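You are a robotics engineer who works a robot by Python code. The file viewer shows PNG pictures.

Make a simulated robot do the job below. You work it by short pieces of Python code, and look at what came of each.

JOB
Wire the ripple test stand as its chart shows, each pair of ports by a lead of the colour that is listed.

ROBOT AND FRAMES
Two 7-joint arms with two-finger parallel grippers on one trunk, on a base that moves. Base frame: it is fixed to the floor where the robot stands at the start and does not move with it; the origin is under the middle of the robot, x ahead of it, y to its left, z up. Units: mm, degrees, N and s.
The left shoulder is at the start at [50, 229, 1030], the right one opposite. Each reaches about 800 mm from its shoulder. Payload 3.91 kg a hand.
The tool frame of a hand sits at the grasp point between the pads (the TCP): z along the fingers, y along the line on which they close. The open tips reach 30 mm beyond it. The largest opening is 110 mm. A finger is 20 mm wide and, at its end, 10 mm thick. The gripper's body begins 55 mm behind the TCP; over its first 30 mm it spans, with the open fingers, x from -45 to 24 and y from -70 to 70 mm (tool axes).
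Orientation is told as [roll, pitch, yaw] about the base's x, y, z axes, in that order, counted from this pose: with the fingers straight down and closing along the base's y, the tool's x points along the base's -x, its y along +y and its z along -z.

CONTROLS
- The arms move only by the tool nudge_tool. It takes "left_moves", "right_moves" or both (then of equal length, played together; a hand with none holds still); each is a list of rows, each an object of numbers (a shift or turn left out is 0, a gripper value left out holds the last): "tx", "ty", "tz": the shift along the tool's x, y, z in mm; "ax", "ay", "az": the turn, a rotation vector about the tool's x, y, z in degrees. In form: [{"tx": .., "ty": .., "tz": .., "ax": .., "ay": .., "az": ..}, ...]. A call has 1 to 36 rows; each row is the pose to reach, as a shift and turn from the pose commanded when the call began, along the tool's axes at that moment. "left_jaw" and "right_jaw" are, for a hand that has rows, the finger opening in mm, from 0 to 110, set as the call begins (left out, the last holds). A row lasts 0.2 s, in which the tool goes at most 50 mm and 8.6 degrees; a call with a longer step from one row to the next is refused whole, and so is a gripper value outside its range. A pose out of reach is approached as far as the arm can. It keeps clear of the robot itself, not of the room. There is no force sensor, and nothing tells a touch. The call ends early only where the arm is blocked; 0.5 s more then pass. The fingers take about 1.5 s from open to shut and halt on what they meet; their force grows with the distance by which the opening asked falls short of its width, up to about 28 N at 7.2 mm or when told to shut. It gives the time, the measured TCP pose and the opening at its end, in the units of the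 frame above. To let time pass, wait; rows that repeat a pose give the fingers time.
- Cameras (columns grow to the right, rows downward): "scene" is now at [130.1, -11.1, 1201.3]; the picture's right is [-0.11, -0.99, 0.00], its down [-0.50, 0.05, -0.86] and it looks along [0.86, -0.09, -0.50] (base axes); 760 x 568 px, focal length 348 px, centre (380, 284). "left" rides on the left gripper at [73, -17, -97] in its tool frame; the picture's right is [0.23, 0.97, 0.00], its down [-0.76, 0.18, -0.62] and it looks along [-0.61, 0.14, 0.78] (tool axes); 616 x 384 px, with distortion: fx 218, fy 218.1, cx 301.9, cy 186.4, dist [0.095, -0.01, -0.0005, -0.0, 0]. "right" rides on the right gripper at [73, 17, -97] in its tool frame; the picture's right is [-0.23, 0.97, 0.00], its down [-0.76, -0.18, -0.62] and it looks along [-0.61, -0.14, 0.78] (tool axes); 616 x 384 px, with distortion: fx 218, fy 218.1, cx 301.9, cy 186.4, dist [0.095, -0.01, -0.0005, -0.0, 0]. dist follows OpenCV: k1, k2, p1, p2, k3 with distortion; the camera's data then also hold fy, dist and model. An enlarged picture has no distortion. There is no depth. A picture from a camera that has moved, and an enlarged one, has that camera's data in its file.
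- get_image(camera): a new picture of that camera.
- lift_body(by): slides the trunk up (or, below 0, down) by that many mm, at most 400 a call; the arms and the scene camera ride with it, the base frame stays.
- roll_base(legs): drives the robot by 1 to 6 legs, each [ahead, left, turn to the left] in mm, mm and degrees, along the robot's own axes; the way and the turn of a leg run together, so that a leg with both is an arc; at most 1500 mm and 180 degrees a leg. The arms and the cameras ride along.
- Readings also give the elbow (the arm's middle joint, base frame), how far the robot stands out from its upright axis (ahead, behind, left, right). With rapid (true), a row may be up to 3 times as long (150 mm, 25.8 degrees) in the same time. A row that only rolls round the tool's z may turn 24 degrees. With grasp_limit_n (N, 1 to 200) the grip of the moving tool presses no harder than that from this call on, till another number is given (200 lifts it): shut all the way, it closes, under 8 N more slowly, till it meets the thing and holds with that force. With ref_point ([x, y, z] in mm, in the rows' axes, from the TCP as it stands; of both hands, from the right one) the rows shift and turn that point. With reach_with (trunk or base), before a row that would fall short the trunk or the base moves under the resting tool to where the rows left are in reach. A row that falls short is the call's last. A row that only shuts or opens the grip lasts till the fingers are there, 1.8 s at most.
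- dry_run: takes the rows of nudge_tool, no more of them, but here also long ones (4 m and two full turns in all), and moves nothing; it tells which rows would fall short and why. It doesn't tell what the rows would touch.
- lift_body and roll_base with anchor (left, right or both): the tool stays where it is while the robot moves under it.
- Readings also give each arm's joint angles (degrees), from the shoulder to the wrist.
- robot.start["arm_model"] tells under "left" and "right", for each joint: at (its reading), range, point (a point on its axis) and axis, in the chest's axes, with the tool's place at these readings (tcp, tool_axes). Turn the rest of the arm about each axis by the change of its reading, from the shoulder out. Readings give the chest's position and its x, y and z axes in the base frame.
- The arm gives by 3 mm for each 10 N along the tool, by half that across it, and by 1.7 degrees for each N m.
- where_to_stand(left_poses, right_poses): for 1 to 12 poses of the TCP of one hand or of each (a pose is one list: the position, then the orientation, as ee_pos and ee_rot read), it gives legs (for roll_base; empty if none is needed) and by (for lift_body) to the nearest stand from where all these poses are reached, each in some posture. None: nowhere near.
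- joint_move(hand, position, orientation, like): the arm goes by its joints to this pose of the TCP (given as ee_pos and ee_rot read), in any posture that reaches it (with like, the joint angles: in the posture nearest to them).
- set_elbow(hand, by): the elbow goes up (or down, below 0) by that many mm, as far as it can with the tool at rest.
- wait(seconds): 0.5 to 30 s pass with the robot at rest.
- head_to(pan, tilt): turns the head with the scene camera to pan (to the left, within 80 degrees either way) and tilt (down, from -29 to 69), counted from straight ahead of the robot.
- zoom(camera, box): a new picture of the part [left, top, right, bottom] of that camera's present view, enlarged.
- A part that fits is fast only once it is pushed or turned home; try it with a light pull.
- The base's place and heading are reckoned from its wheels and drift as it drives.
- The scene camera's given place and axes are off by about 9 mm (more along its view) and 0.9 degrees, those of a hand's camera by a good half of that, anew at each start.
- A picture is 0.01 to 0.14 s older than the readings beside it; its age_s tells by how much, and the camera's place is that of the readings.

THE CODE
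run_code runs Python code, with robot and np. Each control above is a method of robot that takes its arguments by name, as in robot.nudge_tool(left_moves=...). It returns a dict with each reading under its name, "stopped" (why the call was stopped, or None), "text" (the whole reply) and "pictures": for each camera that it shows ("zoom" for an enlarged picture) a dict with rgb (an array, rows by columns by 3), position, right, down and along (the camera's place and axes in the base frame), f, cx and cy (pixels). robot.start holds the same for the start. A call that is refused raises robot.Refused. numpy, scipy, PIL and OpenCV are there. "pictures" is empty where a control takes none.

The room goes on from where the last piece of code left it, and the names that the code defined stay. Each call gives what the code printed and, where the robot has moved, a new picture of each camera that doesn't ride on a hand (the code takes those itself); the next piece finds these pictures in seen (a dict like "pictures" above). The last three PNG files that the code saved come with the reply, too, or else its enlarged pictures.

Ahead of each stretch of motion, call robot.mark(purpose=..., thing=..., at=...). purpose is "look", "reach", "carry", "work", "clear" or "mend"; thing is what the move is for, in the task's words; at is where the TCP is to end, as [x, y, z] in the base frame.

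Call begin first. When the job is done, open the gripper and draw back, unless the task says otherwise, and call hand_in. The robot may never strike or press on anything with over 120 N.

Request:
begin()

```text
The code runs in /workdir/runs/start0.
t: 0.0
left_ee_pos: [388.6, 152.3, 1043.7]
left_ee_rot: [0.0, 0.0, 0.2]
left_width: 110.1
left_joint angles: [106.5, 38.6, -71.6, 105.3, -68.4, 113.3, -106.6]
left_elbow: [290.7, 408.6, 1109.3]
right_ee_pos: [392.6, -542.5, 983.9]
right_ee_rot: [0.0, 0.1, 0.1]
right_width: 110.0
right_joint angles: [133.9, 4.6, 115.2, 82.1, 40.7, 74.9, 110.5]
right_elbow: [277.9, -271.8, 1237.5]
trunk travel left (down, up): [-250.0, 253.0]
robot x, y, heading: [-1.0, 3.7, 0.1]
stands out: [438.0, 295.0, 475.0, 613.0]
chest position: [-0.4, 0.6, 1030.5]
chest axes: [[1.0, 0.0, 0.0], [0.0, 1.0, 0.0], [0.0, 0.0, 1.0]]
head pan, tilt: [-6.3, 30.2]
at 0 s; pictures: scene
```

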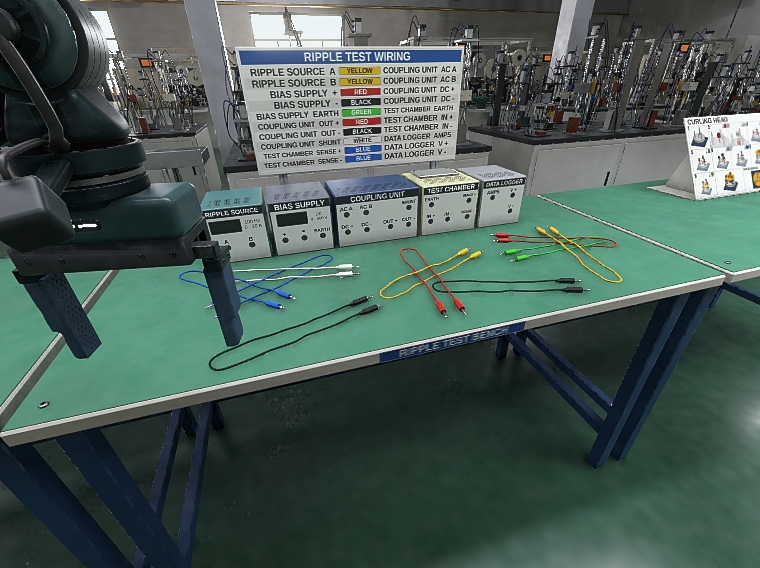

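```python
print(robot.start.keys())
print(robot.start['arm_model'])
import json
for k,v in robot.start.items():
    if k not in('pictures','arm_model','text'): print(k,v)
print({k:v for k,v in robot.start['pictures']['scene'].items() if k!='rgb'})
from PIL import Image
def zs(cam,box,name):
    r=robot.zoom(camera=cam,box=box)
    p=r['pictures']['zoom']
    Image.fromarray(p['rgb']).save(name)
    return p
p=zs('scene',[225,35,475,185],'a.png')
print(p['rgb'].shape,{k:v for k,v in p.items() if k!='rgb'})
p=zs('scene',[190,160,370,280],'b.png')
p=zs('scene',[350,150,530,270],'c.png')
```

```text
dict_keys(['stopped', 'text', 't', 'left_ee_pos', 'left_ee_rot', 'left_width', 'left_joint angles', 'left_elbow', 'right_ee_pos', 'right_ee_rot', 'right_width', 'right_joint angles', 'right_elbow', 'trunk travel left (down, up)', 'robot x, y, heading', 'stands out', 'chest position', 'chest axes', 'head pan, tilt', 'pictures', 'arm_model'])
{'left': {'at': [106.5, 38.61, -71.61, 105.25, -68.44, 113.31, -106.65], 'range': [[-66.0, 170.0], [-23.0, 147.0], [-147.0, 147.0], [2.0, 144.0], [-164.0, 164.0], [-115.0, 115.0], [-172.0, 172.0]], 'point': [[50.0, 164.6, 0.0], [50.0, 229.0, 0.0], [119.7, 287.0, 20.6], [291.8, 407.6, 78.2], [334.2, 331.3, 122.9], [388.1, 151.9, 203.7], [388.1, 151.9, 148.7]], 'axis': [[0.0, -1.0, 0.0], [-0.284, 0.0, 0.9588], [-0.7492, -0.6241, -0.2219], [0.4583, -0.2465, -0.8539], [-0.2643, 0.8795, -0.3957], [0.9576, 0.288, 0.0005], [-0.0005, -0.0001, 1.0]], 'slides': [False, False, False, False, False, False, False], 'tcp': [388.2, 151.9, 13.7], 'tool_axes': [[-1.0, -0.0015, -0.0005], [-0.0015, 1.0, 0.0001], [0.0005, 0.0001, -1.0]]}, 'right': {'at': [133.85, 4.62, 115.19, 82.12, 40.65, 74.92, 110.46], 'range': [[-66.0, 170.0], [-23.0, 147.0], [-147.0, 147.0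], [2.0, 144.0], [-164.0, 164.0], [-115.0, 115.0], [-172.0, 172.0]], 'point': [[50.0, -164.6, 0.0], [50.0, -229.0, 0.0], [116.8, -236.5, 64.2], [277.7, -272.0, 206.9], [323.7, -358.0, 196.7], [392.8, -542.5, 143.8], [392.9, -542.5, 88.8]], 'axis': [[0.0, -1.0, 0.0], [0.6928, 0.0, -0.7211], [0.7188, -0.0805, 0.6906], [0.6517, 0.4242, -0.6288], [0.3386, -0.9045, -0.2593], [0.9366, 0.3504, 0.0006], [0.0008, -0.0006, -1.0]], 'slides': [False, False, False, False, False, False, False], 'tcp': [393.0, -542.6, -46.2], 'tool_axes': [[-1.0, -0.0009, -0.0008], [-0.0009, 1.0, -0.0006], [0.0008, -0.0006, -1.0]]}}
stopped None
t 0.0
left_ee_pos [388.6, 152.3, 1043.7]
left_ee_rot [0.0, 0.0, 0.2]
left_width 110.1
left_joint angles [106.5, 38.6, -71.6, 105.3, -68.4, 113.3, -106.6]
left_elbow [290.7, 408.6, 1109.3]
right_ee_pos [392.6, -542.5, 983.9]
right_ee_rot [0.0, 0.1, 0.1]
right_width 110.0
right_joint angles [133.9, 4.6, 115.2, 82.1, 40.7, 74.9, 110.5]
right_elbow [277.9, -271.8, 1237.5]
trunk travel left (down, up) [-250.0, 253.0]
robot x, y, heading [-1.0, 3.7, 0.1]
stands out [438.0, 295.0, 475.0, 613.0]
chest position [-0.4, 0.6, 1030.5]
chest axes [[1.0, 0.0, 0.0], [0.0, 1.0, 0.0], [0.0, 0.0, 1.0]]
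head pan, tilt [-6.3, 30.2]
{'position': array([ 130.1,  -11.1, 1201.3]), 'right': array([-0.109, -0.994,  0.   ]), 'down': array([-0.4997,  0.0548, -0.8645]), 'along': array([ 0.8593, -0.0942, -0.5026]), 'f': 348.3, 'cx': 380.0, 'cy': 284.0, 'age_s': 0.019}
(568, 760, 3) {'position': array([ 130.1,  -11.1, 1201.3]), 'right': array([-0.109, -0.994,  0.   ]), 'down': array([-0.4997,  0.0548, -0.8645]), 'along': array([ 0.8593, -0.0942, -0.5026]), 'f': 1058.7, 'cx': 471.2, 'cy': 813.0, 'age_s': 0.019}
at 0 s; pictures: a.png, b.png, c.png
```

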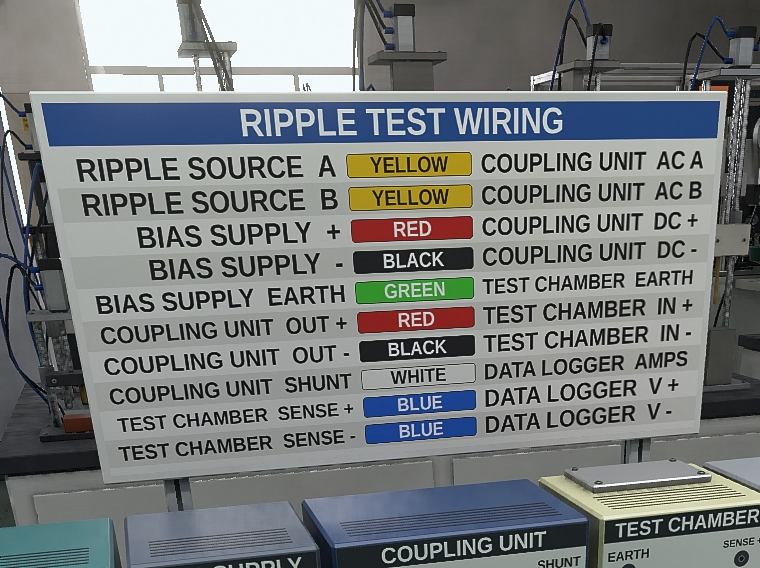

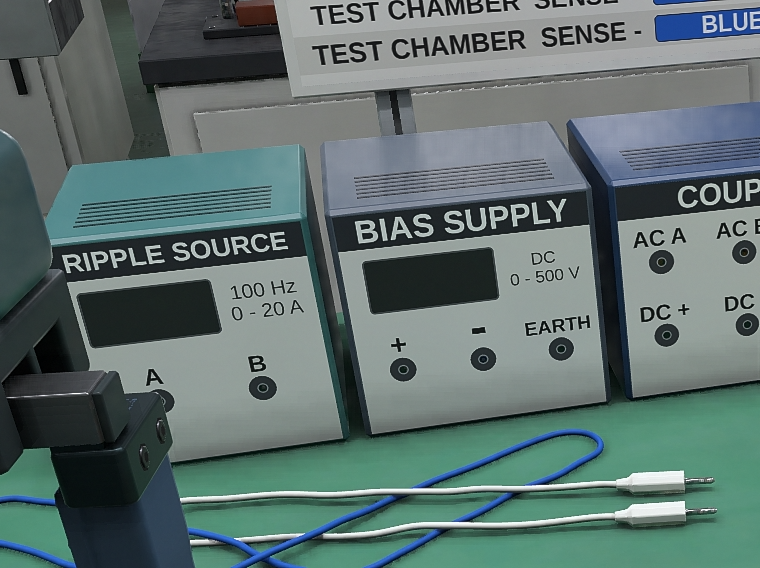

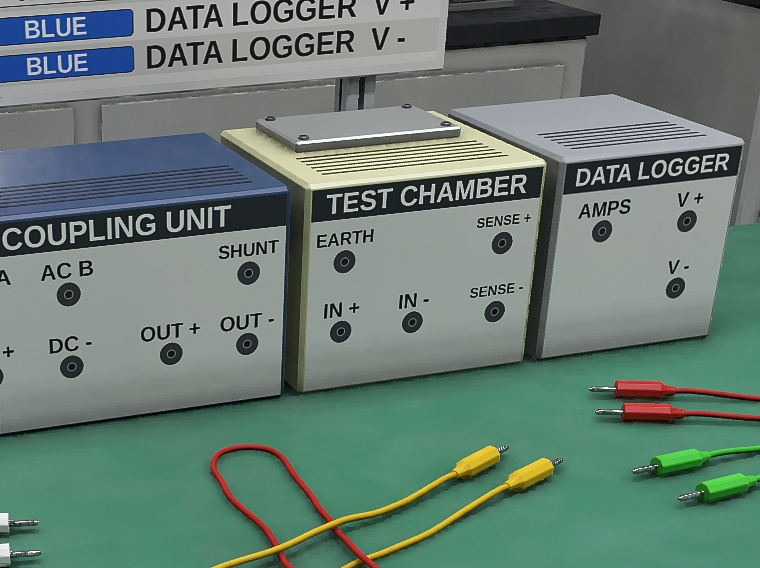

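```python
p=zs('scene',[165,235,395,385],'a.png')
p=zs('scene',[365,215,505,325],'b.png')
p=zs('scene',[480,205,630,315],'c.png')
```

```text
at 0 s; pictures: a.png, b.png, c.png
```

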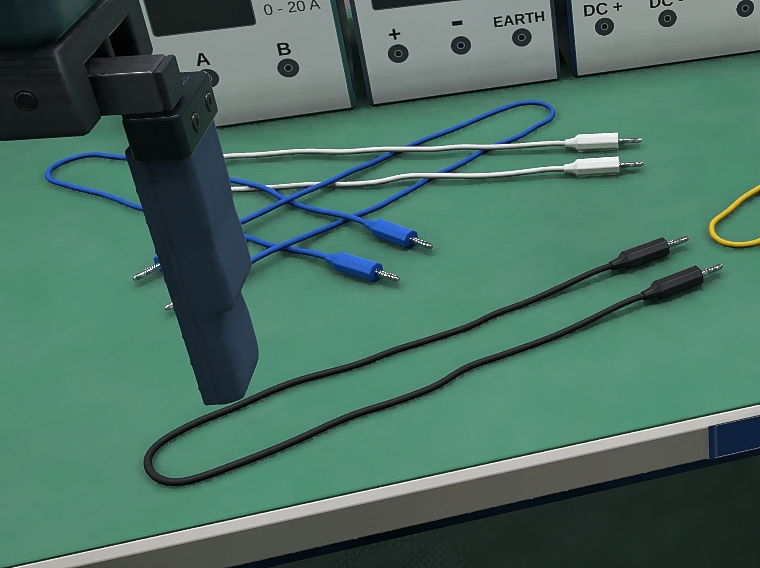

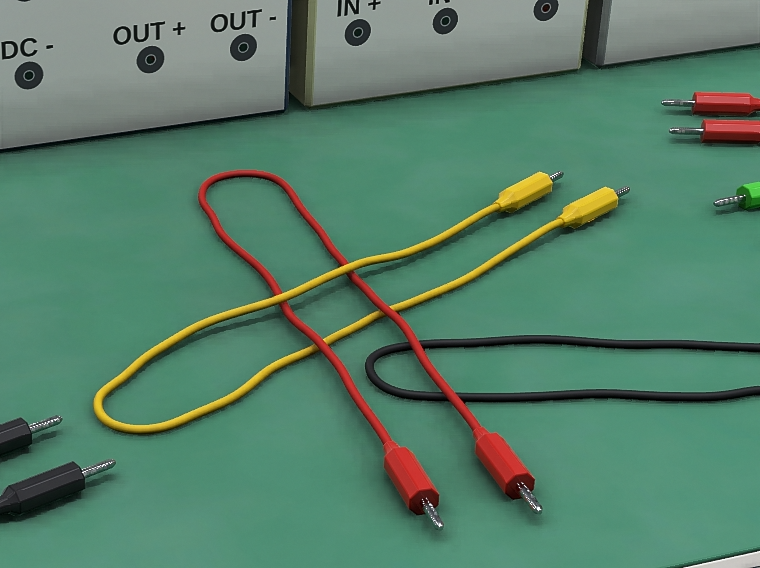

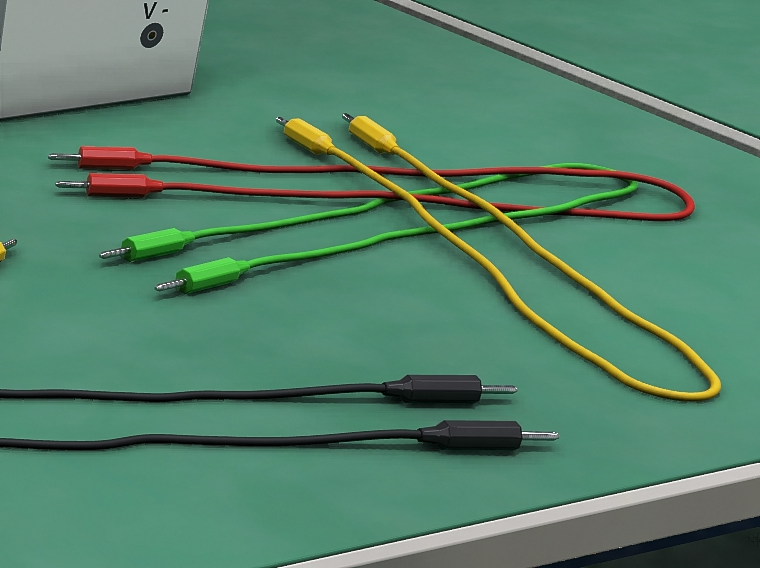

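```python
for c in ['left','right']:
    r=robot.get_image(camera=c)
    p=r['pictures'][c]
    print({k:v for k,v in p.items() if k!='rgb'})
    Image.fromarray(p['rgb']).resize((1232,768),Image.LANCZOS).save(c+'.png')
```

```text
{'position': array([ 315.6,  134.9, 1139.8]), 'right': array([-2.282e-01,  9.736e-01,  1.000e-04]), 'down': array([0.7612, 0.1783, 0.6235]), 'along': array([ 0.607 ,  0.1424, -0.7818]), 'f': 218.0, 'cx': 301.9, 'cy': 186.4, 'fy': 218.1, 'dist': array([ 0.095 , -0.01  , -0.0005, -0.    ,  0.    ]), 'model': 'radial', 'age_s': 0.017}
{'position': array([ 320.3, -526.5, 1080.4]), 'right': array([ 2.278e-01,  9.737e-01, -8.000e-04]), 'down': array([ 0.7614, -0.1776,  0.6234]), 'along': array([ 0.6069, -0.1427, -0.7819]), 'f': 218.0, 'cx': 301.9, 'cy': 186.4, 'fy': 218.1, 'dist': array([ 0.095 , -0.01  , -0.0005, -0.    ,  0.    ]), 'model': 'radial', 'age_s': 0.03}
at 0 s; pictures: left.png, right.png
```

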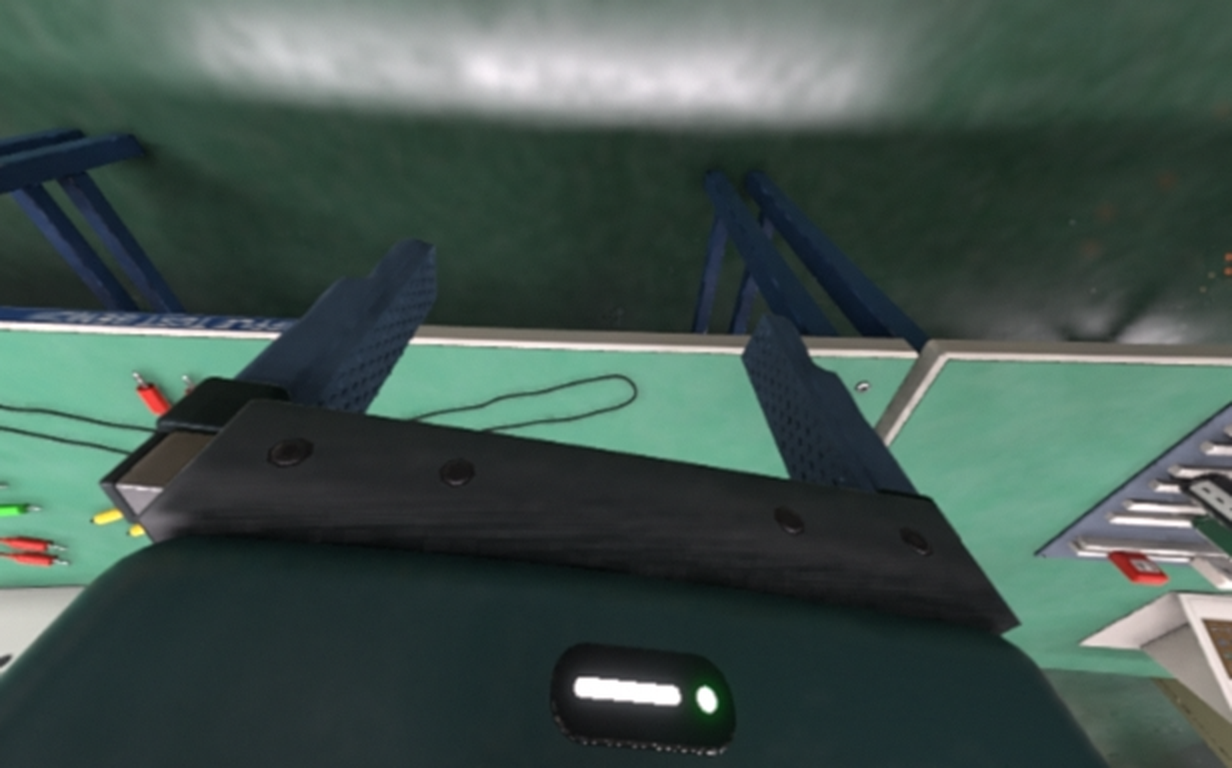

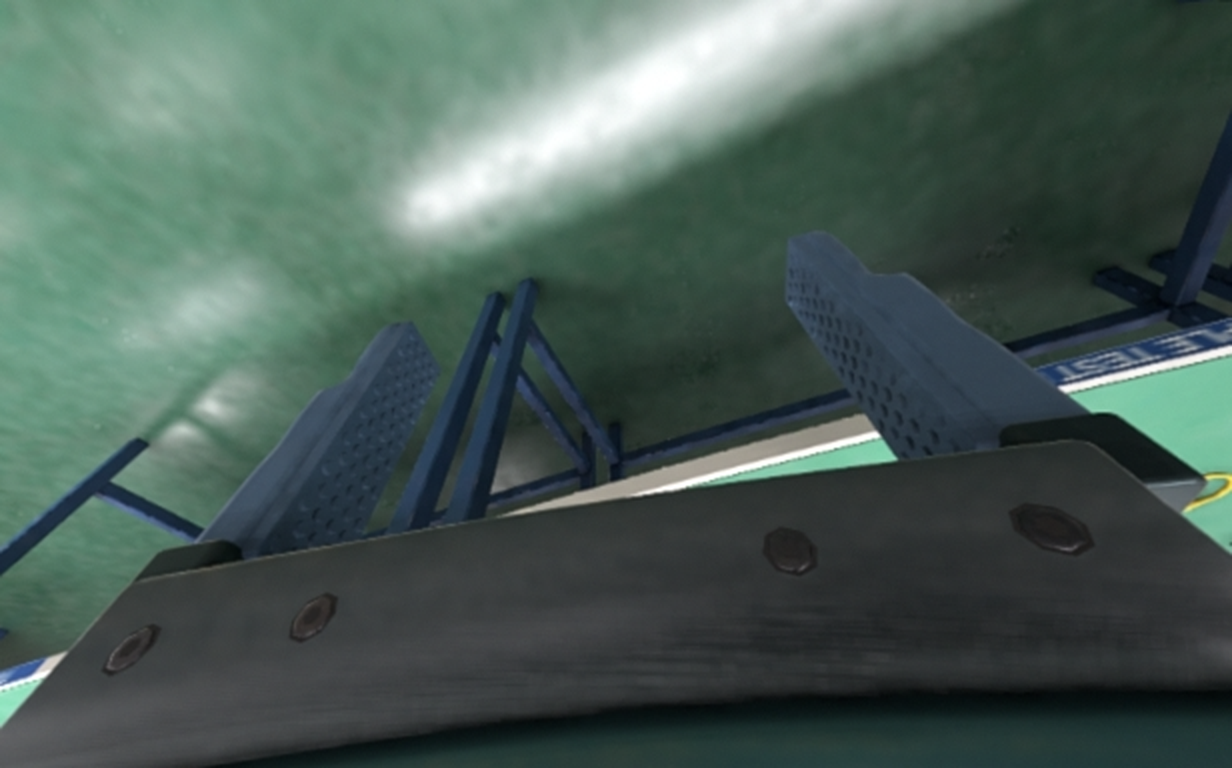

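```python
import cv2
from scipy.spatial.transform import Rotation as Rot
np.set_printoptions(precision=2,suppress=True,linewidth=160)
def ray(p,u,v):
    if 'dist' in p and p['dist'] is not None and np.any(p['dist']):
        K=np.array([[p['f'],0,p['cx']],[0,p.get('fy',p['f']),p['cy']],[0,0,1]])
        x,y=cv2.undistortPoints(np.array([[[u,v]]],float),K,np.array(p['dist'],float))[0,0]
    else:
        x=(u-p['cx'])/p['f'];y=(v-p['cy'])/p.get('fy',p['f'])
    d=p['along']+x*p['right']+y*p['down']
    return np.array(p['position'],float),d/np.linalg.norm(d)
def tri(rays):
    A=np.zeros((3,3));b=np.zeros(3)
    for o,d in rays:
        M=np.eye(3)-np.outer(d,d);A+=M;b+=M@o
    X=np.linalg.solve(A,b)
    return X,[np.linalg.norm(np.cross(X-o,d)) for o,d in rays]
def onz(p,u,v,z):
    o,d=ray(p,u,v);return o+d*(z-o[2])/d[2]
S0=robot.start['pictures']['scene']
L0=robot.get_image(camera='left')['pictures']['left']
print(tri([ray(S0,43,404.5),ray(L0,431,193)]))
print(tri([ray(S0,446,316),ray(L0,187/2,378/2)]))
print(tri([ray(S0,464.5,314),ray(L0,137/2,375/2)]))
print(tri([ray(S0,490.5,238),ray(L0,68/2,562/2)]))
p=zs('left',[0,170,160,300],'a.png');print({k:v for k,v in p.items() if k!='rgb'},p['rgb'].shape)
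p=zs('scene',[0,150,280,400],'b.png')
```

```text
(array([560.13, 475.85, 766.07]), [np.float64(4.410473375665348), np.float64(4.410473375665442)])
(array([ 709.4 , -213.38,  771.98]), [np.float64(3.416990186672463), np.float64(3.41699018667261)])
(array([ 714.99, -255.71,  771.09]), [np.float64(2.4467178135756074), np.float64(2.446717813575562)])
(array([1151.08, -489.  ,  753.61]), [np.float64(2.2644692466779333), np.float64(2.264469246678103)])
{'position': array([ 315.6,  134.9, 1139.8]), 'right': array([-0.23,  0.97,  0.  ]), 'down': array([0.76, 0.18, 0.62]), 'along': array([ 0.61,  0.14, -0.78]), 'f': 680.0, 'cx': 933.8, 'cy': 49.1, 'age_s': 0.017} (385, 616, 3)
at 0 s; pictures: a.png, b.png
```

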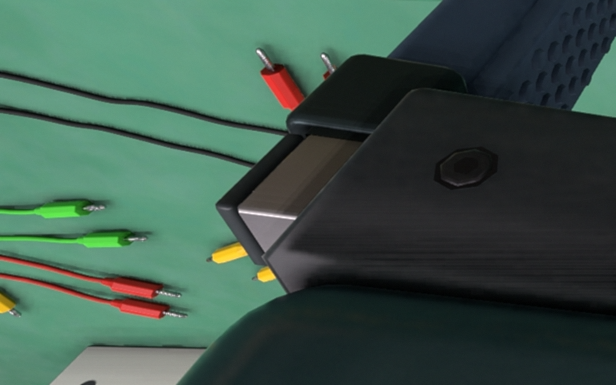

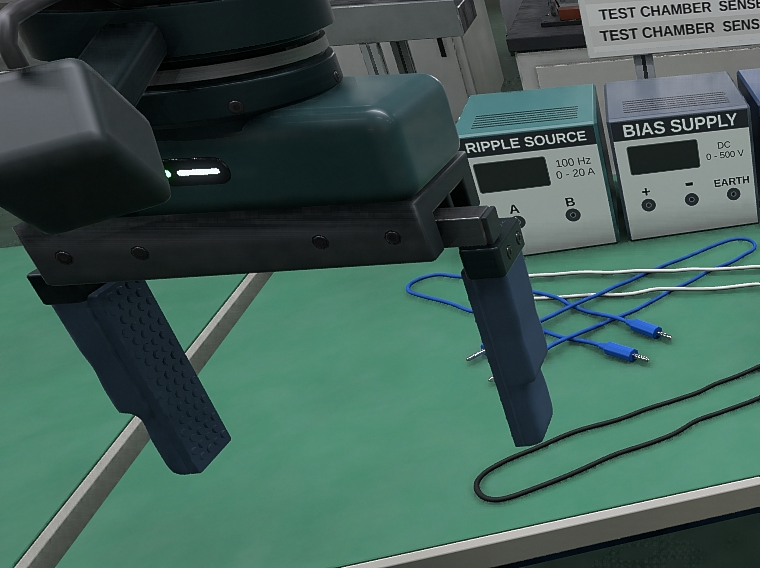

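```python
ZT=762
def z2s(box,u,v):
    # zoom px -> scene px
    w=box[2]-box[0];h=box[3]-box[1];s=min(760/w,568/h)
    cx=(box[0]+box[2])/2;cy=(box[1]+box[3])/2
    return cx+(u-380)/s,cy+(v-284)/s
for n,(u,v) in dict(edgeL=(2,432),edgeM=(380,353),edgeR=(724,276),backR=(537,196)).items(): print(n,onz(S0,u,v,ZT))
b1=[190,160,370,280];b2=[350,150,530,270]
P={}
for n,(b,u,v) in dict(ripR=(b1,345,440),biasL=(b1,368,435),biasR=(b1,608,403),coupL=(b1,630,398),coupR=(b2,282,395),chL=(b2,303,391),chR=(b2,524,360),logL=(b2,541,358),logR=(b2,708,335)).items():
    P[n]=onz(S0,*z2s(b,u,v),ZT);print(n,P[n])
A=np.array(list(P.values()))[:,:2];c=A.mean(0);_,_,vt=np.linalg.svd(A-c);t=vt[0]*np.sign(vt[0][1]);n=np.array([t[1],-t[0]]);print(c,t,n,np.degrees(np.arctan2(n[1],n[0])))
n3=np.r_[n,0];t3=np.r_[t,0];c3=np.r_[c,ZT]
def onpl(p,u,v,c3,n3):
    o,d=ray(p,u,v);return o+d*((c3-o)@n3)/(d@n3)
ports0=dict(A=(b1,161,401),B=(b1,262,387),Bp=(b1,402,369),Bm=(b1,483,359),BE=(b1,561,349),ACA=(b1,661,262),ACB=(b1,744,252),DCp=(b1,666,335),DCm=(b1,747,324),OUTp=(b2,171,354),OUTm=(b2,246,344),SH=(b2,248,273),TE=(b2,344,262),INp=(b2,340,331),INm=(b2,412,322),Sp=(b2,502,243),Sm=(b2,494,311),AMPS=(b2,602,231),Vp=(b2,687,221),Vm=(b2,675,288),topC=(b2,287,195),topT=(b2,543,158),topL=(b2,743,140))
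for k,(b,u,v) in ports0.items():
    X=onpl(S0,*z2s(b,u,v),c3,n3);print(k,X,'lat %.1f h %.1f'%((X-c3)@t3,X[2]-ZT))
a=[165,235,395,385];b=[365,215,505,325];cc=[480,205,630,315]
pl=dict(w1=(a,578,143,641,140),w2=(a,577,167,643,163),bl1a=(a,374,228,432,246),bl1b=(a,334,261,398,279),k1a=(a,620,263,688,238),k1b=(a,653,293,722,266),
y1a=(b,503,202,563,174),y1b=(b,567,217,629,189),r1a=(b,397,455,440,527),r1b=(b,486,442,540,511),
r2a=(cc,138,158,49,157),r2b=(cc,147,185,55,184),ga=(cc,180,238,100,255),gb=(cc,235,267,156,289),y2a=(cc,325,146,277,118),y2b=(cc,391,144,343,115),k2a=(cc,410,389,517,389),k2b=(cc,445,434,558,436))
for k,(b,u0,v0,u1,v1) in pl.items():
    X0=onz(S0,*z2s(b,u0,v0),ZT+7);X1=onz(S0,*z2s(b,u1,v1),ZT+7);d=X1-X0
    print(k,X0,'len %.1f yaw %.0f'%(np.linalg.norm(d),np.degrees(np.arctan2(d[1],d[0]))),' bench: depth %.0f lat %.0f'%((X0-c3)@n3,(X0-c3)@t3))
```

```text
edgeL [516.54 497.84 762.  ]
edgeM [625.75 -65.43 762.  ]
edgeR [ 824.55 -991.35  762.  ]
backR [1577.67 -870.75  762.  ]
ripR [1070.33  201.35  762.  ]
biasL [1076.72  186.81  762.  ]
biasR [1112.42   22.29  762.  ]
coupL [1119.52    6.42  762.  ]
coupR [1177.79 -247.45  762.  ]
chL [1184.02 -265.41  762.  ]
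chR [1229.78 -460.03  762.  ]
logL [1232.64 -475.5   762.  ]
logR [1269.62 -636.7   762.  ]
[1163.65 -185.36] [-0.23  0.97] [0.97 0.23] 13.356134831139927
A [1046.59  307.66  807.01] lat 506.7 h 45.0
B [1061.08  246.64  807.65] lat 444.0 h 45.7
Bp [1082.05  158.32  807.56] lat 353.2 h 45.6
Bm [1094.7   105.03  807.21] lat 298.5 h 45.2
BE [1107.28   52.05  807.13] lat 244.0 h 45.1
ACA [1124.62  -20.99  861.79] lat 168.9 h 99.8
ACB [1138.66  -80.1   862.16] lat 108.2 h 100.2
DCp [1124.85  -21.95  807.43] lat 168.0 h 45.4
DCm [1138.92  -81.22  807.83] lat 107.0 h 45.8
OUTp [1156.88 -156.85  807.31] lat 29.3 h 45.3
OUTm [1170.91 -215.95  807.54] lat -31.4 h 45.5
SH [1170.72 -215.13  862.67] lat -30.6 h 100.7
TE [1188.89 -291.68  862.7 ] lat -109.3 h 100.7
INp [1189.14 -292.72  808.21] lat -110.3 h 46.2
INm [1203.63 -353.75  807.96] lat -173.1 h 46.0
Sp [1220.51 -424.84  863.46] lat -246.1 h 101.5
Sm [1220.69 -425.62  808.29] lat -246.9 h 46.3
AMPS [1241.71 -514.13  863.95] lat -337.9 h 102.0
Vp [1260.52 -593.36  864.22] lat -419.3 h 102.2
Vm [1260.74 -594.28  807.94] lat -420.3 h 45.9
topC [1177.25 -242.63  917.53] lat -58.9 h 155.5
topT [1226.68 -450.82  926.59] lat -272.8 h 164.6
topL [1269.69 -632.    925.7 ] lat -459.1 h 163.7
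w1 [969.69   5.36 769.  ] len 51.3 yaw -90  bench: depth -145 lat 230
w2 [928.79   6.55 769.  ] len 51.8 yaw -89  bench: depth -184 lat 241
bl1a [853.12 151.75 769.  ] len 52.3 yaw -123  bench: depth -224 lat 400
bl1b [812.24 172.8  769.  ] len 53.5 yaw -120  bench: depth -259 lat 430
k1a [788.46 -21.3  769.  ] len 55.8 yaw -61  bench: depth -327 lat 246
k1b [750.44 -41.29 769.  ] len 55.5 yaw -61  bench: depth -369 lat 236
y1a [1015.52 -337.86  769.  ] len 56.7 yaw -54  bench: depth -179 lat -114
y1b [ 992.88 -367.1   769.  ] len 56.9 yaw -56  bench: depth -208 lat -137
r1a [ 769.56 -213.52  769.  ] len 54.7 yaw -176  bench: depth -390 lat 64
r1b [ 775.49 -255.26  769.  ] len 54.3 yaw -173  bench: depth -394 lat 22
r2a [1138.66 -538.29  769.  ] len 56.7 yaw 82  bench: depth -106 lat -338
r2b [1095.86 -525.25  769.  ] len 56.7 yaw 82  bench: depth -144 lat -315
ga [1018.71 -510.93  769.  ] len 58.2 yaw 107  bench: depth -216 lat -283
gb [ 978.12 -524.5   769.  ] len 60.3 yaw 111  bench: depth -259 lat -287
y2a [1145.07 -668.26  769.  ] len 51.9 yaw 7  bench: depth -130 lat -466
y2b [1143.67 -712.97  769.  ] len 53.5 yaw 4  bench: depth -141 lat -509
k2a [ 835.97 -545.31  769.  ] len 53.0 yaw -96  bench: depth -402 lat -275
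k2b [ 793.37 -537.85  769.  ] len 52.7 yaw -98  bench: depth -442 lat -257
at 0 s; pictures: none, as the robot has not moved
```

```python
# keep sharp pictures of the start view for calibration
LOG=[]
def grab(cam,box=None):
    r=robot.zoom(camera=cam,box=[float(x) for x in box]) if box is not None else robot.get_image(camera=cam)
    return r['pictures']['zoom' if box is not None else cam]
START_Z=[grab('scene',[x,y,x+127,y+95]) for x,y in [(200,180),(300,175),(400,165)]]
START_L=[grab('left',[0,170,103,234]),grab('left',[0,235,103,299])]
robot.mark(purpose='look',thing='room between base and ripple test bench',at=[388.6,152.3,1043.7])
r=robot.head_to(pan=0,tilt=66)
print(r['text'])
```

```text
t: 1.4
left_ee_pos: [388.6, 152.3, 1043.7]
left_ee_rot: [0.0, 0.0, 0.2]
left_width: 110.1
left_joint angles: [106.5, 38.6, -71.6, 105.3, -68.4, 113.3, -106.7]
left_elbow: [290.7, 408.6, 1109.3]
right_ee_pos: [392.6, -542.5, 983.9]
right_ee_rot: [0.0, 0.1, 0.1]
right_width: 110.0
right_joint angles: [133.9, 4.6, 115.2, 82.1, 40.7, 74.9, 110.5]
right_elbow: [277.9, -271.8, 1237.5]
trunk travel left (down, up): [-250.0, 253.0]
robot x, y, heading: [-1.0, 3.7, 0.1]
stands out: [438.0, 295.0, 475.0, 613.0]
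chest position: [-0.4, 0.6, 1030.5]
chest axes: [[1.0, 0.0, 0.0], [0.0, 1.0, 0.0], [0.0, 0.0, 1.0]]
head pan, tilt: [0.0, 65.9]
at 1 s; pictures: scene, 015_zoom.png, 016_zoom.png, 017_zoom.png
```

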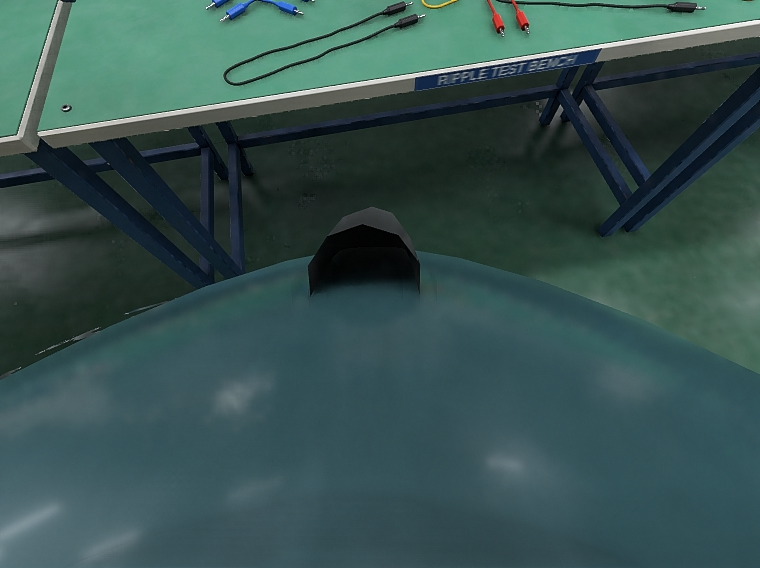

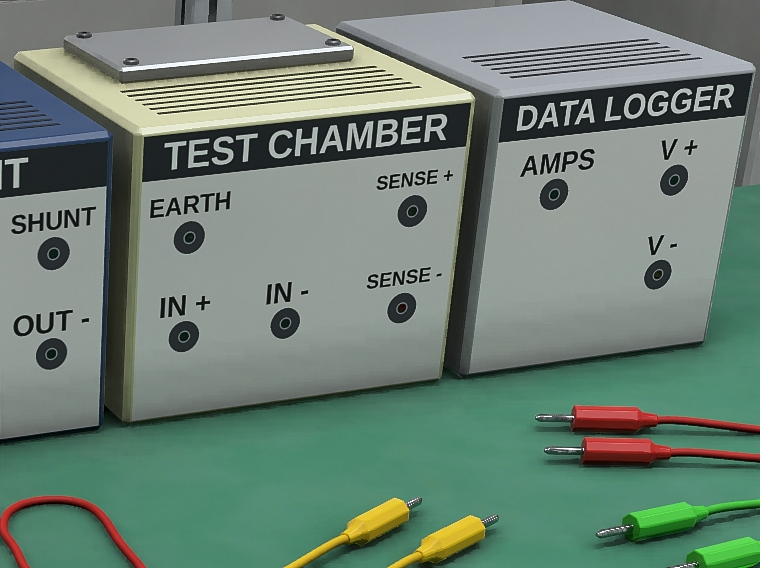

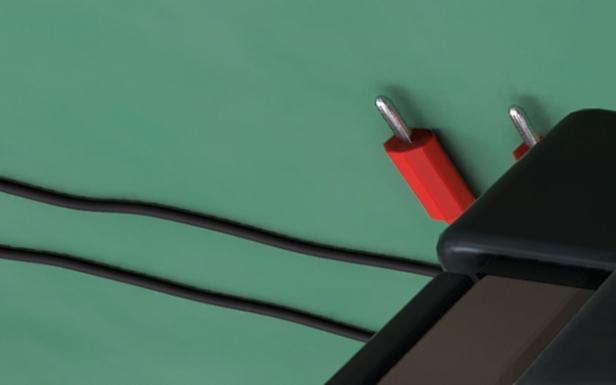

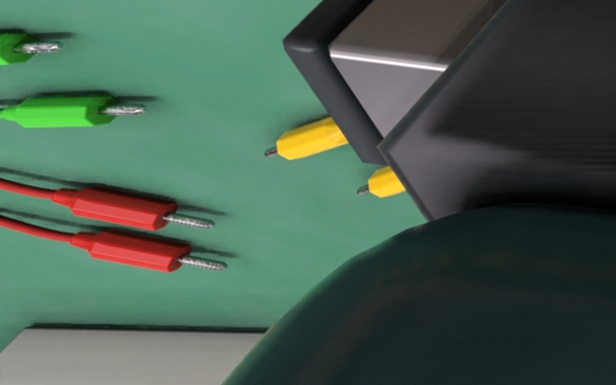

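```python
S1=seen['scene'];print({k:v for k,v in S1.items() if k!='rgb'})
for n,(u,v) in dict(legR=(603,236),legRback=(545,127),legLback=(248,175)).items(): 
    X=onz(S1,u,v,0);print(n,X,'depth %.0f lat %.0f'%((X-c3)@n3,(X-c3)@t3))
print('screw',tri([ray(S1,66,108),ray(L0,431,193),ray(S0,43,404.5)]))
for u,v in [(40,132),(415,79),(758,24)]:
    X=onz(S1,u,v,ZT);print(X,'depth %.0f lat %.0f'%((X-c3)@n3,(X-c3)@t3))
p=zs('scene',[440,0,567,95],'a.png')
p=zs('scene',[190,0,317,95],'b.png')
AM=robot.start['arm_model']
def expm(w,th):
    K=np.array([[0,-w[2],w[1]],[w[2],0,-w[0]],[-w[1],w[0],0]]);return np.eye(3)+np.sin(th)*K+(1-np.cos(th))*K@K
MOD={}
for h in ('left','right'):
    m=AM[h];ax=np.array(m['axis']);ax/=np.linalg.norm(ax,axis=1)[:,None]
    R0=np.array(m['tool_axes']).T;U,_,V=np.linalg.svd(R0)
    MOD[h]=dict(q0=np.array(m['at']),lo=np.array(m['range'])[:,0],hi=np.array(m['range'])[:,1],P=np.array(m['point']),A=ax,tcp=np.array(m['tcp']),R=U@V)
def fk(h,q):
    m=MOD[h];R=np.eye(3);t=np.zeros(3);Ps=[];As=[]
    for i in range(7):
        Ps.append(R@m['P'][i]+t);As.append(R@m['A'][i])
        Ri=expm(m['A'][i],np.radians(q[i]-m['q0'][i]));ti=m['P'][i]-Ri@m['P'][i]
        t=R@ti+t;R=R@Ri
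    return R@m['tcp']+t,R@m['R'],np.array(Ps),np.array(As)
def swivel(h,Ps):
    s,e,w=Ps[1],Ps[3],Ps[5];d=(w-s)/np.linalg.norm(w-s)
    dn=np.array([0,0,-1.]);dn=dn-d*(dn@d);dn/=np.linalg.norm(dn)
    out=np.cross(d,dn)*(1 if h=='left' else -1)
    return np.degrees(np.arctan2((e-s)@out,(e-s)@dn))   # 0 elbow down, 90 out, 180 up
for h in MOD:
    p,R,Ps,As=fk(h,MOD[h]['q0']);print(h,p,swivel(h,Ps))
```

```text
{'position': array([  94. ,   -0.1, 1147.7]), 'right': array([-0., -1.,  0.]), 'down': array([-0.91,  0.  , -0.41]), 'along': array([ 0.41, -0.  , -0.91]), 'f': 348.3, 'cx': 380.0, 'cy': 284.0, 'age_s': 0.039}
legR [ 809.33 -858.09    0.  ] depth -500 lat -573
legRback [1384.68 -746.43    0.  ] depth 85 lat -597
legLback [1108.65  553.62    0.  ] depth 117 lat 732
screw (array([555.07, 472.35, 772.37]), [np.float64(4.465881230182597), np.float64(2.2516249260426884), np.float64(6.686343154143903)])
[517.64 512.23 762.  ] depth -467 lat 828
[636.25 -57.88 762.  ] depth -484 lat 246
[ 784.99 -688.65  762.  ] depth -485 lat -402
left [388.2 151.9  13.7] 82.04038005332977
right [ 393.  -542.6  -46.2] -138.81863318325222
at 1 s; pictures: a.png, b.png
```

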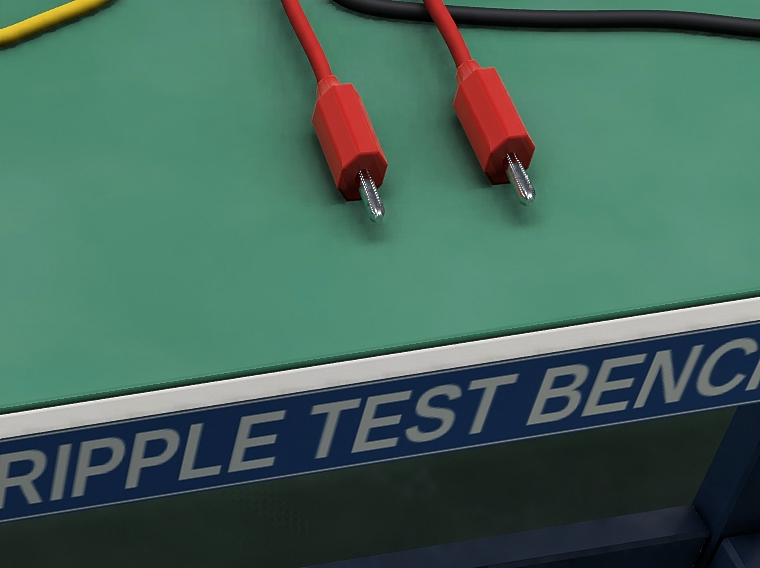

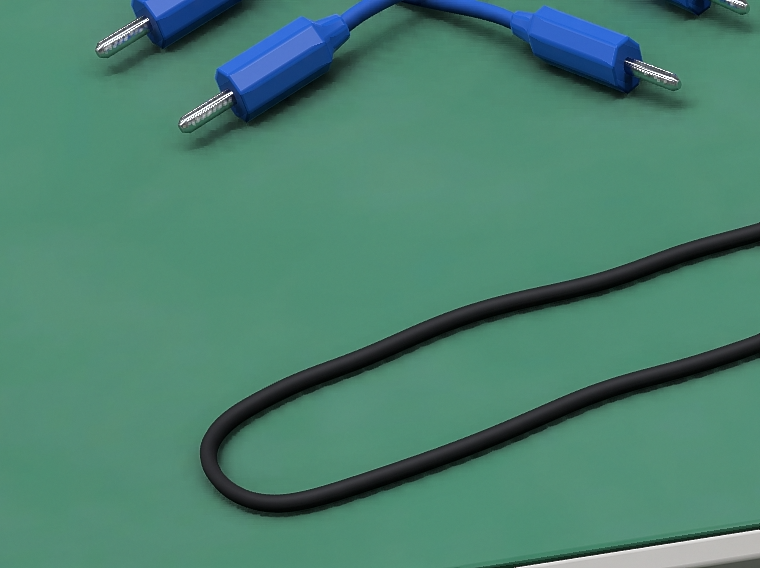

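```python
def sp1(w,u,v):
    u=u-w*(w@u);v=v-w*(w@v);return np.arctan2(w@np.cross(u,v),u@v)
def dec3(a1,a2,a3,R):
    # R=e(a1,t1)e(a2,t2)e(a3,t3)
    u=a3;v=R@a3;c=a1@a2
    al=(c*(a2@u)-a1@v)/(c*c-1);be=(c*(a1@v)-a2@u)/(c*c-1);cr=np.cross(a1,a2)
    g2=(1-al*al-be*be-2*al*be*c)/(cr@cr);g=np.sqrt(max(g2,0));out=[]
    for s in(1,-1):
        z=al*a1+be*a2+s*g*cr
        t2=sp1(a2,u,z);t1=sp1(a1,z,v)
        R3=(expm(a1,t1)@expm(a2,t2)).T@R
        t3=sp1(a3,a2,R3@a2)
        out.append(np.degrees([t1,t2,t3]))
    return out
for h,m in MOD.items():
    m['S']=m['P'][1];m['W']=m['P'][5];m['wt']=m['R'].T@(m['W']-m['tcp'])
    qs=np.linspace(8,144,300);m['q4s']=qs
    m['ds']=np.array([np.linalg.norm(expm(m['A'][3],np.radians(q-m['q0'][3]))@(m['W']-m['P'][3])+m['P'][3]-m['S']) for q in qs])
    print(h,m['wt'],m['ds'][[0,10,50,-1]])
def wrapq(q,lo,hi):
    mid=(lo+hi)/2;return (q-mid+180)%360-180+mid
def ik(h,p,R,sw):
    m=MOD[h];W=p+R@m['wt'];d=W-m['S'];L=np.linalg.norm(d)
    if L>m['ds'].max() or L<m['ds'].min(): return []
    i0=np.argmax(m['ds'])
    q4=np.interp(L,m['ds'][i0:][::-1],m['q4s'][i0:][::-1])
    R4=expm(m['A'][3],np.radians(q4-m['q0'][3]))
    d0=R4@(m['W']-m['P'][3])+m['P'][3]-m['S'];d0/=np.linalg.norm(d0)
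    e0=m['P'][3]-m['S'];e0=e0-d0*(e0@d0);e0/=np.linalg.norm(e0)
    d=d/L;dn=np.array([0,0,-1.]);dn=dn-d*(dn@d);dn/=np.linalg.norm(dn);out=np.cross(d,dn)*(1 if h=='left' else -1)
    e=dn*np.cos(np.radians(sw))+out*np.sin(np.radians(sw))
    Rs=np.c_[d,e,np.cross(d,e)]@np.c_[d0,e0,np.cross(d0,e0)].T
    Rw=(Rs@R4).T@R@m['R'].T
    sols=[]
    for a in dec3(*m['A'][:3],Rs):
        for b in dec3(*m['A'][4:],Rw):
            q=m['q0']+np.r_[a,q4-m['q0'][3],b];q=wrapq(q,m['lo'],m['hi'])
            sols.append((min((q-m['lo']).min(),(m['hi']-q).min()),q))
    return sols
p,R,Ps,As=fk('left',MOD['left']['q0'])
for s in ik('left',p,R,82.04): print(s)
TILT=22.
def Rgrip(yaw,a=None,roll=0):
    a=np.radians(TILT if a is None else a)
    R=np.array([[-np.cos(a),0,np.sin(a)],[0,1,0],[-np.sin(a),0,-np.cos(a)]])
    return expm(np.array([0,0,1.]),np.radians(yaw))@R
def feas(h,p,R,br,marg=4):
    ok=[]
    for sw in range(20,181,10):
        for mg,q in ik(h,p,R,sw):
            if mg>marg and np.sign(q[5])==br: ok.append(sw);break
    return ok
picks=dict(w=(-165,235,-103),bl1=(-240,415,-135),bl2=(-290,530,120),k1=(-350,240,-74),y1=(-195,-125,-68),r1=(-390,43,172),r2=(-125,-326,69),g=(-238,-285,96),y2=(-135,-487,-7),k2=(-422,-266,-110))
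lats=dict(A=507,B=444,Bp=353,Bm=298,BE=244,DCp=168,DCm=107,OUTp=29,OUTm=-31,INp=-110,INm=-173,Sm=-247,AMPS=-338,Vm=-420)
def fmt(o): return '%3d-%3d'%(o[0],o[-1]) if o else '   .   '
def table(D,L,H):
    print('stand',D,L,H,'   L+      L-      R+      R-')
    for k,(dp,la,yw) in picks.items():
        R=Rgrip(yw);g=np.array([dp-D,la-L,772-H])-R[:,2]*22
        print('%-18s'%k,*[fmt(feas(h,g,R,br)) for h in('left','right') for br in(1,-1)])
    for k,la in lats.items():
        R=Rgrip(0);g=np.array([-22-D,la-L,810-H])-R[:,2]*22
        print('%-18s'%k,*[fmt(feas(h,g,R,br)) for h in('left','right') for br in(1,-1)])
table(-710,200,1080);table(-710,-150,1080)
```

```text
left [   0.      0.02 -190.  ] [611.28 610.7  598.78 226.78]
right [   0.05   -0.01 -190.  ] [611.31 610.73 598.8  226.76]
(np.float64(1.694781607960067), array([ 106.5 ,   38.61,  -71.61,  105.25,  111.56, -113.31,   73.35]))
(np.float64(1.6896914909145835), array([ 106.5 ,   38.61,  -71.61,  105.25,  -68.44,  113.31, -106.65]))
(np.float64(-7.5025489114617585), array([ -73.5 ,  141.38,  108.39,  105.25,  111.56, -113.31,   73.35]))
(np.float64(-7.5025489114617585), array([ -73.5 ,  141.38,  108.39,  105.25,  -68.44,  113.31, -106.65]))
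stand -710 200 1080    L+      L-      R+      R-
w                   20-140  20-140    .       .   
bl1                 50-130  50-130    .       .   
bl2                 80-120  80- 90    .       .   
k1                  20-130  20-130  80-130    .   
y1                    .       .     50-130  50-130
r1                  50-100  50-100  70-130  70-130
r2                    .       .       .       .   
g                     .       .     40-130  40-130
y2                    .       .       .       .   
k2                    .       .     80-160  80-160
A                   60-130  20-130    .       .   
B                   40-130  20-130    .       .   
Bp                  30-140  20-140    .       .   
Bm                  30-140  20-140    .       .   
BE                  30-140  20-140    .       .   
DCp                   .       .     40-140  20-140
DCm                   .       .     30-140  20-140
OUTp                  .       .     30-140  20-140
OUTm                  .       .     30-130  20-130
INp                   .       .     60-130  20-130
INm                   .       .       .     20-130
Sm                    .       .     20-140  20-140
AMPS                  .       .       .       .   
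Vm                    .       .       .       .   
stand -710 -150 1080    L+      L-      R+      R-
w                   30-130  30-130    .       .   
bl1                   .       .       .       .   
bl2                 50-130  20-130    .       .   
k1                  40-170  40-170    .       .   
y1                  20-140  20-140  50-140  50-140
r1                  70-130  70-130    .       .   
r2                    .       .     20-130  20-130
g                     .       .     30-130  30-130
y2                    .       .     30-120  20-120
k2                  20-150  20-150  80-140  80-140
A                     .       .       .       .   
B                     .       .       .       .   
Bp                    .       .       .       .   
Bm                  20-140  20-140    .       .   
BE                    .     20-130    .       .   
DCp                 60-130  20-130    .       .   
DCm                 40-130  20-130    .       .   
OUTp                30-140  20-140    .       .   
OUTm                30-140  20-140    .       .   
INp                 40-140  20-140    .       .   
INm                   .       .     40-140  20-140
Sm                    .       .     30-140  20-140
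AMPS                  .       .     30-140  20-140
Vm                    .       .     40-130  20-130
at 1 s; pictures: none, as the robot has not moved
```

```python
import time
R0=np.diag([-1.,1,-1])
def rpy2R(r): return Rot.from_euler('xyz',r,degrees=True).as_matrix()@R0
def R2rpy(R): return Rot.from_matrix(R@R0.T).as_euler('xyz',degrees=True)
ST=dict(robot.start)
def show(h,p,R,H=1030,sws=(70,90,110)):
    for sw in sws:
        for mg,q in ik(h,np.array(p)-[0,0,H],R,sw):
            if mg>0 and q[5]<0:
                q0=MOD[h]['q0'];pts=np.array([fk(h,q0+(q-q0)*s)[0] for s in np.linspace(0,1,21)])
                d=pts[-1]-pts[0];s=np.clip((pts-pts[0])@d/(d@d),0,1);dev=np.linalg.norm(pts-pts[0]-s[:,None]*d,axis=1).max()
                print(h,p,sw,q,'mg %.0f dev %.0f'%(mg,dev),pts.min(0)+[0,0,H],pts.max(0)+[0,0,H])
show('right',[450,-260,920],Rgrip(140,15))
show('right',[450,-200,920],Rgrip(140,22))
show('right',[420,-150,900],Rgrip(150,15))
show('left',[420,200,920],Rgrip(-90,22))
show('left',[420,100,920],Rgrip(-110,22))
show('left',[420,50,920],Rgrip(-130,22))
```

```text
right [450, -260, 920] 70 [  78.55   50.24  -60.29   93.2    99.47 -112.97  -94.11] mg 2 dev 617 [  95.32 -785.23  919.98] [ 528.37 -197.32 1570.66]
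right [450, -260, 920] 90 [101.14  53.69 -92.22  93.2  111.91 -98.8  -98.24] mg 16 dev 712 [  11.04 -771.18  919.97] [ 520.65 -135.18 1623.34]
right [450, -260, 920] 110 [ 123.02   49.24 -123.48   93.2   125.2   -85.85 -105.27] mg 24 dev 790 [ -55.61 -755.92  919.96] [ 517.8   -44.67 1643.18]
right [450, -260, 920] 110 [ -56.98  130.76   56.52   93.2   125.2   -85.85 -105.27] mg 9 dev 645 [-155.82 -811.67  822.87] [ 514.05 -260.06 1489.49]
right [450, -200, 920] 70 [  79.57   42.94  -62.59   90.01  105.37 -110.88  -87.88] mg 4 dev 623 [ 123.24 -780.15  919.96] [ 523.22 -139.84 1580.04]
right [450, -200, 920] 90 [ 98.57  46.22 -90.42  90.01 118.02 -97.57 -93.34] mg 17 dev 708 [  47.33 -768.69  919.95] [ 511.93  -87.4  1627.02]
right [450, -200, 920] 110 [ 117.47   42.75 -118.15   90.01  131.77  -85.8  -101.52] mg 29 dev 776 [ -14.11 -754.77  919.95] [ 505.64  -11.74 1647.52]
right [450, -200, 920] 110 [ -62.53  137.26   61.84   90.01  131.77  -85.8  -101.52] mg 3 dev 666 [-177.21 -811.71  811.95] [ 520.59 -200.06 1513.33]
right [420, -150, 900] 70 [  77.17   38.19  -63.15  100.83   99.11 -109.71  -85.48] mg 5 dev 627 [ 109.53 -769.94  899.98] [ 493.5   -85.2  1573.52]
right [420, -150, 900] 90 [ 96.39  41.91 -88.7  100.83 110.77 -94.62 -89.58] mg 20 dev 710 [  31.8  -759.1   899.97] [ 476.93  -35.34 1612.88]
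right [420, -150, 900] 110 [ 115.9    38.83 -114.51  100.83  123.6   -80.72  -96.71] mg 32 dev 775 [ -32.26 -746.48  899.97] [ 466.28   34.25 1626.45]
right [420, -150, 900] 110 [-64.1  141.18  65.49 100.83 123.6  -80.72 -96.71] mg 2 dev 690 [-215.95 -777.06  805.07] [ 505.04 -150.03 1533.15]
left [420, 200, 920] 70 [ 72.17  55.97 -54.98 111.08 101.14 -94.48 -35.23] mg 21 dev 242 [334.47  10.35 919.85] [ 574.03  199.93 1248.69]
left [420, 200, 920] 90 [102.04  60.67 -92.32 111.08 112.47 -78.48 -40.05] mg 33 dev 223 [328.82   9.12 919.86] [ 564.28  199.96 1220.52]
left [420, 200, 920] 110 [ 130.73   54.85 -128.52  111.08  126.32  -63.89  -48.69] mg 18 dev 213 [315.83  -5.38 919.89] [ 553.21  199.98 1189.61]
left [420, 200, 920] 110 [-49.27 125.14  51.48 111.08 126.32 -63.89 -48.69] mg 17 dev 301 [354.02 123.16 919.91] [ 542.79  394.96 1196.69]
left [420, 100, 920] 70 [ 78.19  38.34 -62.53 104.63 101.63 -95.91 -42.92] mg 19 dev 269 [329.73 -24.5  919.85] [ 569.17  151.9  1245.04]
left [420, 100, 920] 90 [ 97.97  42.34 -88.03 104.63 113.77 -80.63 -47.78] mg 34 dev 256 [322.67 -28.13 919.86] [ 558.14  151.9  1222.03]
left [420, 100, 920] 110 [ 118.2    39.34 -113.95  104.63  128.19  -66.85  -56.36] mg 33 dev 252 [310.28 -44.3  919.87] [ 544.55  151.9  1198.06]
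left [420, 100, 920] 110 [-61.8  140.65  66.05 104.63 128.19 -66.85 -56.36] mg 4 dev 328 [363.61 100.04 919.92] [ 569.87  400.79 1221.43]
left [420, 50, 920] 70 [  80.72   26.91  -65.61   95.72  103.34 -100.1   -58.8 ] mg 15 dev 292 [333.36 -47.98 919.85] [ 580.07  151.9  1246.41]
left [420, 50, 920] 90 [ 96.86  30.37 -87.13  95.72 116.31 -85.96 -63.89] mg 29 dev 283 [326.65 -54.25 919.85] [ 568.15  151.9  1225.13]
left [420, 50, 920] 110 [ 113.42   28.31 -109.03   95.72  131.07  -73.44  -72.34] mg 33 dev 278 [314.96 -71.36 919.87] [ 555.27  151.9  1204.01]
at 1 s; pictures: none, as the robot has not moved
```

```python
def upd(r):
    for k,v in r.items():
        if k not in('pictures','text'): ST[k]=v
    return r
def brief(r=None):
    s=ST
    if s.get('stopped'): print('STOPPED',s['stopped'])
    for h in('left','right'):
        print(h,s[h+'_ee_pos'],s[h+'_ee_rot'],'w',s[h+'_width'],'q',s[h+'_joint angles'],'el',s[h+'_elbow'])
    print('t',s['t'],'base',s['robot x, y, heading'],'chest',s['chest position'],'head',s['head pan, tilt'],'out',s['stands out'])
robot.mark(purpose='reach',thing='black lead',at=[450,-200,930])
try:
    r=upd(robot.joint_move(hand='right',position=[450,-200,930],orientation=[float(x) for x in R2rpy(Rgrip(140,22))],like=[98.6,46.2,-90.4,90,118,-97.6,-93.3]))
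    print(r['text'])
    p=grab('right');Image.fromarray(p['rgb']).resize((1232,768),Image.LANCZOS).save('right.png')
except robot.Refused as e: print('refused',e)
```

```text
refused it found no way there; nothing moved
at 1 s; pictures: scene
```

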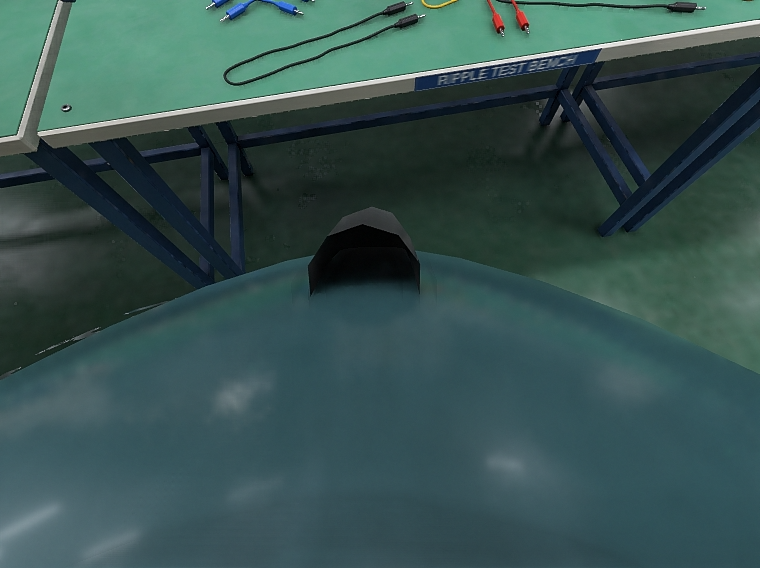

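```python
from scipy.optimize import minimize
def segpts(h,qa,qb,n=13):
    return [fk(h,qa+(qb-qa)*s) for s in np.linspace(0,1,n)]
def selfclear(h,F):
    p,R,Ps,As=F;W=Ps[5];E=Ps[3]
    pts=np.array([E,(E+W)/2,W,p,p+R@[73,0,-97],(Ps[1]+2*E)/3])
    # trunk: elliptic column, head: ball
    r=np.sqrt((pts[:,0]/190)**2+(pts[:,1]/190)**2)*190-190
    r=np.where(pts[:,2]>120,np.linalg.norm(pts-[50,0,170],axis=1)-140,r)
    return (r-np.array([55,50,55,75,40,45])).min()
def segcost(h,qa,qb,verbose=False):
    Fs=segpts(h,qa,qb);pts=np.array([F[0] for F in Fs]);d=pts[-1]-pts[0]
    s=np.clip((pts-pts[0])@d/(d@d+1e-9),0,1);dev=np.linalg.norm(pts-pts[0]-s[:,None]*d,axis=1).max()
    sink=min(pts[0,2],pts[-1,2])-pts[:,2].min();cl=min(selfclear(h,F) for F in Fs)
    Ln=np.linalg.norm(np.diff(pts,axis=0),axis=1).sum()
    ang=sum(np.degrees(np.arccos(np.clip((np.trace(a[1].T@b[1])-1)/2,-1,1))) for a,b in zip(Fs,Fs[1:]))
    zmin=min(min(F[0][2]-60,F[2][3][2]-60,F[2][5][2]-60) for F in Fs)+1030
    if verbose: print('dev %.0f sink %.0f clear %.0f len %.0f ang %.0f zmin %.0f'%(dev,sink,cl,Ln,ang,zmin),pts[-1],pts.min(0),pts.max(0))
    return Ln+1.0*ang+0.5*np.abs(qb-qa).max()+10*max(0,dev-160)+10*max(0,sink-30)+10*max(0,20-cl)+10*max(0,800-zmin)
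def via(h,qa,qb,nv=1,tries=4):
    m=MOD[h];best=None;rng=np.random.default_rng(0)
    def f(x):
        Q=[qa]+list(x.reshape(nv,7))+[qb];return sum(segcost(h,a,b) for a,b in zip(Q,Q[1:]))
    for k in range(tries):
        x0=np.concatenate([np.clip(qa+(qb-qa)*(i+1)/(nv+1)+rng.normal(0,25,7)*(k>0),m['lo']+9,m['hi']-9) for i in range(nv)])
        r=minimize(f,x0,method='L-BFGS-B',bounds=list(zip(m['lo']+8,m['hi']-8))*nv,options=dict(maxfun=900,eps=0.3))
        if best is None or r.fun<best.fun: best=r
    Q=[qa]+list(best.x.reshape(nv,7))+[qb]
    for a,b in zip(Q,Q[1:]): print(b,end=' ');segcost(h,a,b,True)
    print(best.fun);return Q
qRt=np.array([98.6,46.2,-90.4,90,118,-97.6,-93.3])
t0=time.time();QR=via('right',MOD['right']['q0'],qRt,1,3);print(time.time()-t0)
```

```text
[ 71.89  55.44  63.55  18.14  76.08 -80.36   0.8 ] dev 160 sink 4 clear 116 len 625 ang 229 zmin 920 [ 477.56 -745.93   60.3 ] [ 393.   -881.57  -50.37] [ 484.33 -542.6   143.81]
[ 98.6  46.2 -90.4  90.  118.  -97.6 -93.3] dev 222 sink 0 clear 185 len 786 ang 216 zmin 860 [ 450.16 -200.06 -109.77] [ 450.16 -745.93 -109.77] [ 569.26 -200.06  182.33]
2639.016536425568
7.528606653213501
at 1 s; pictures: none, as the robot has not moved
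```

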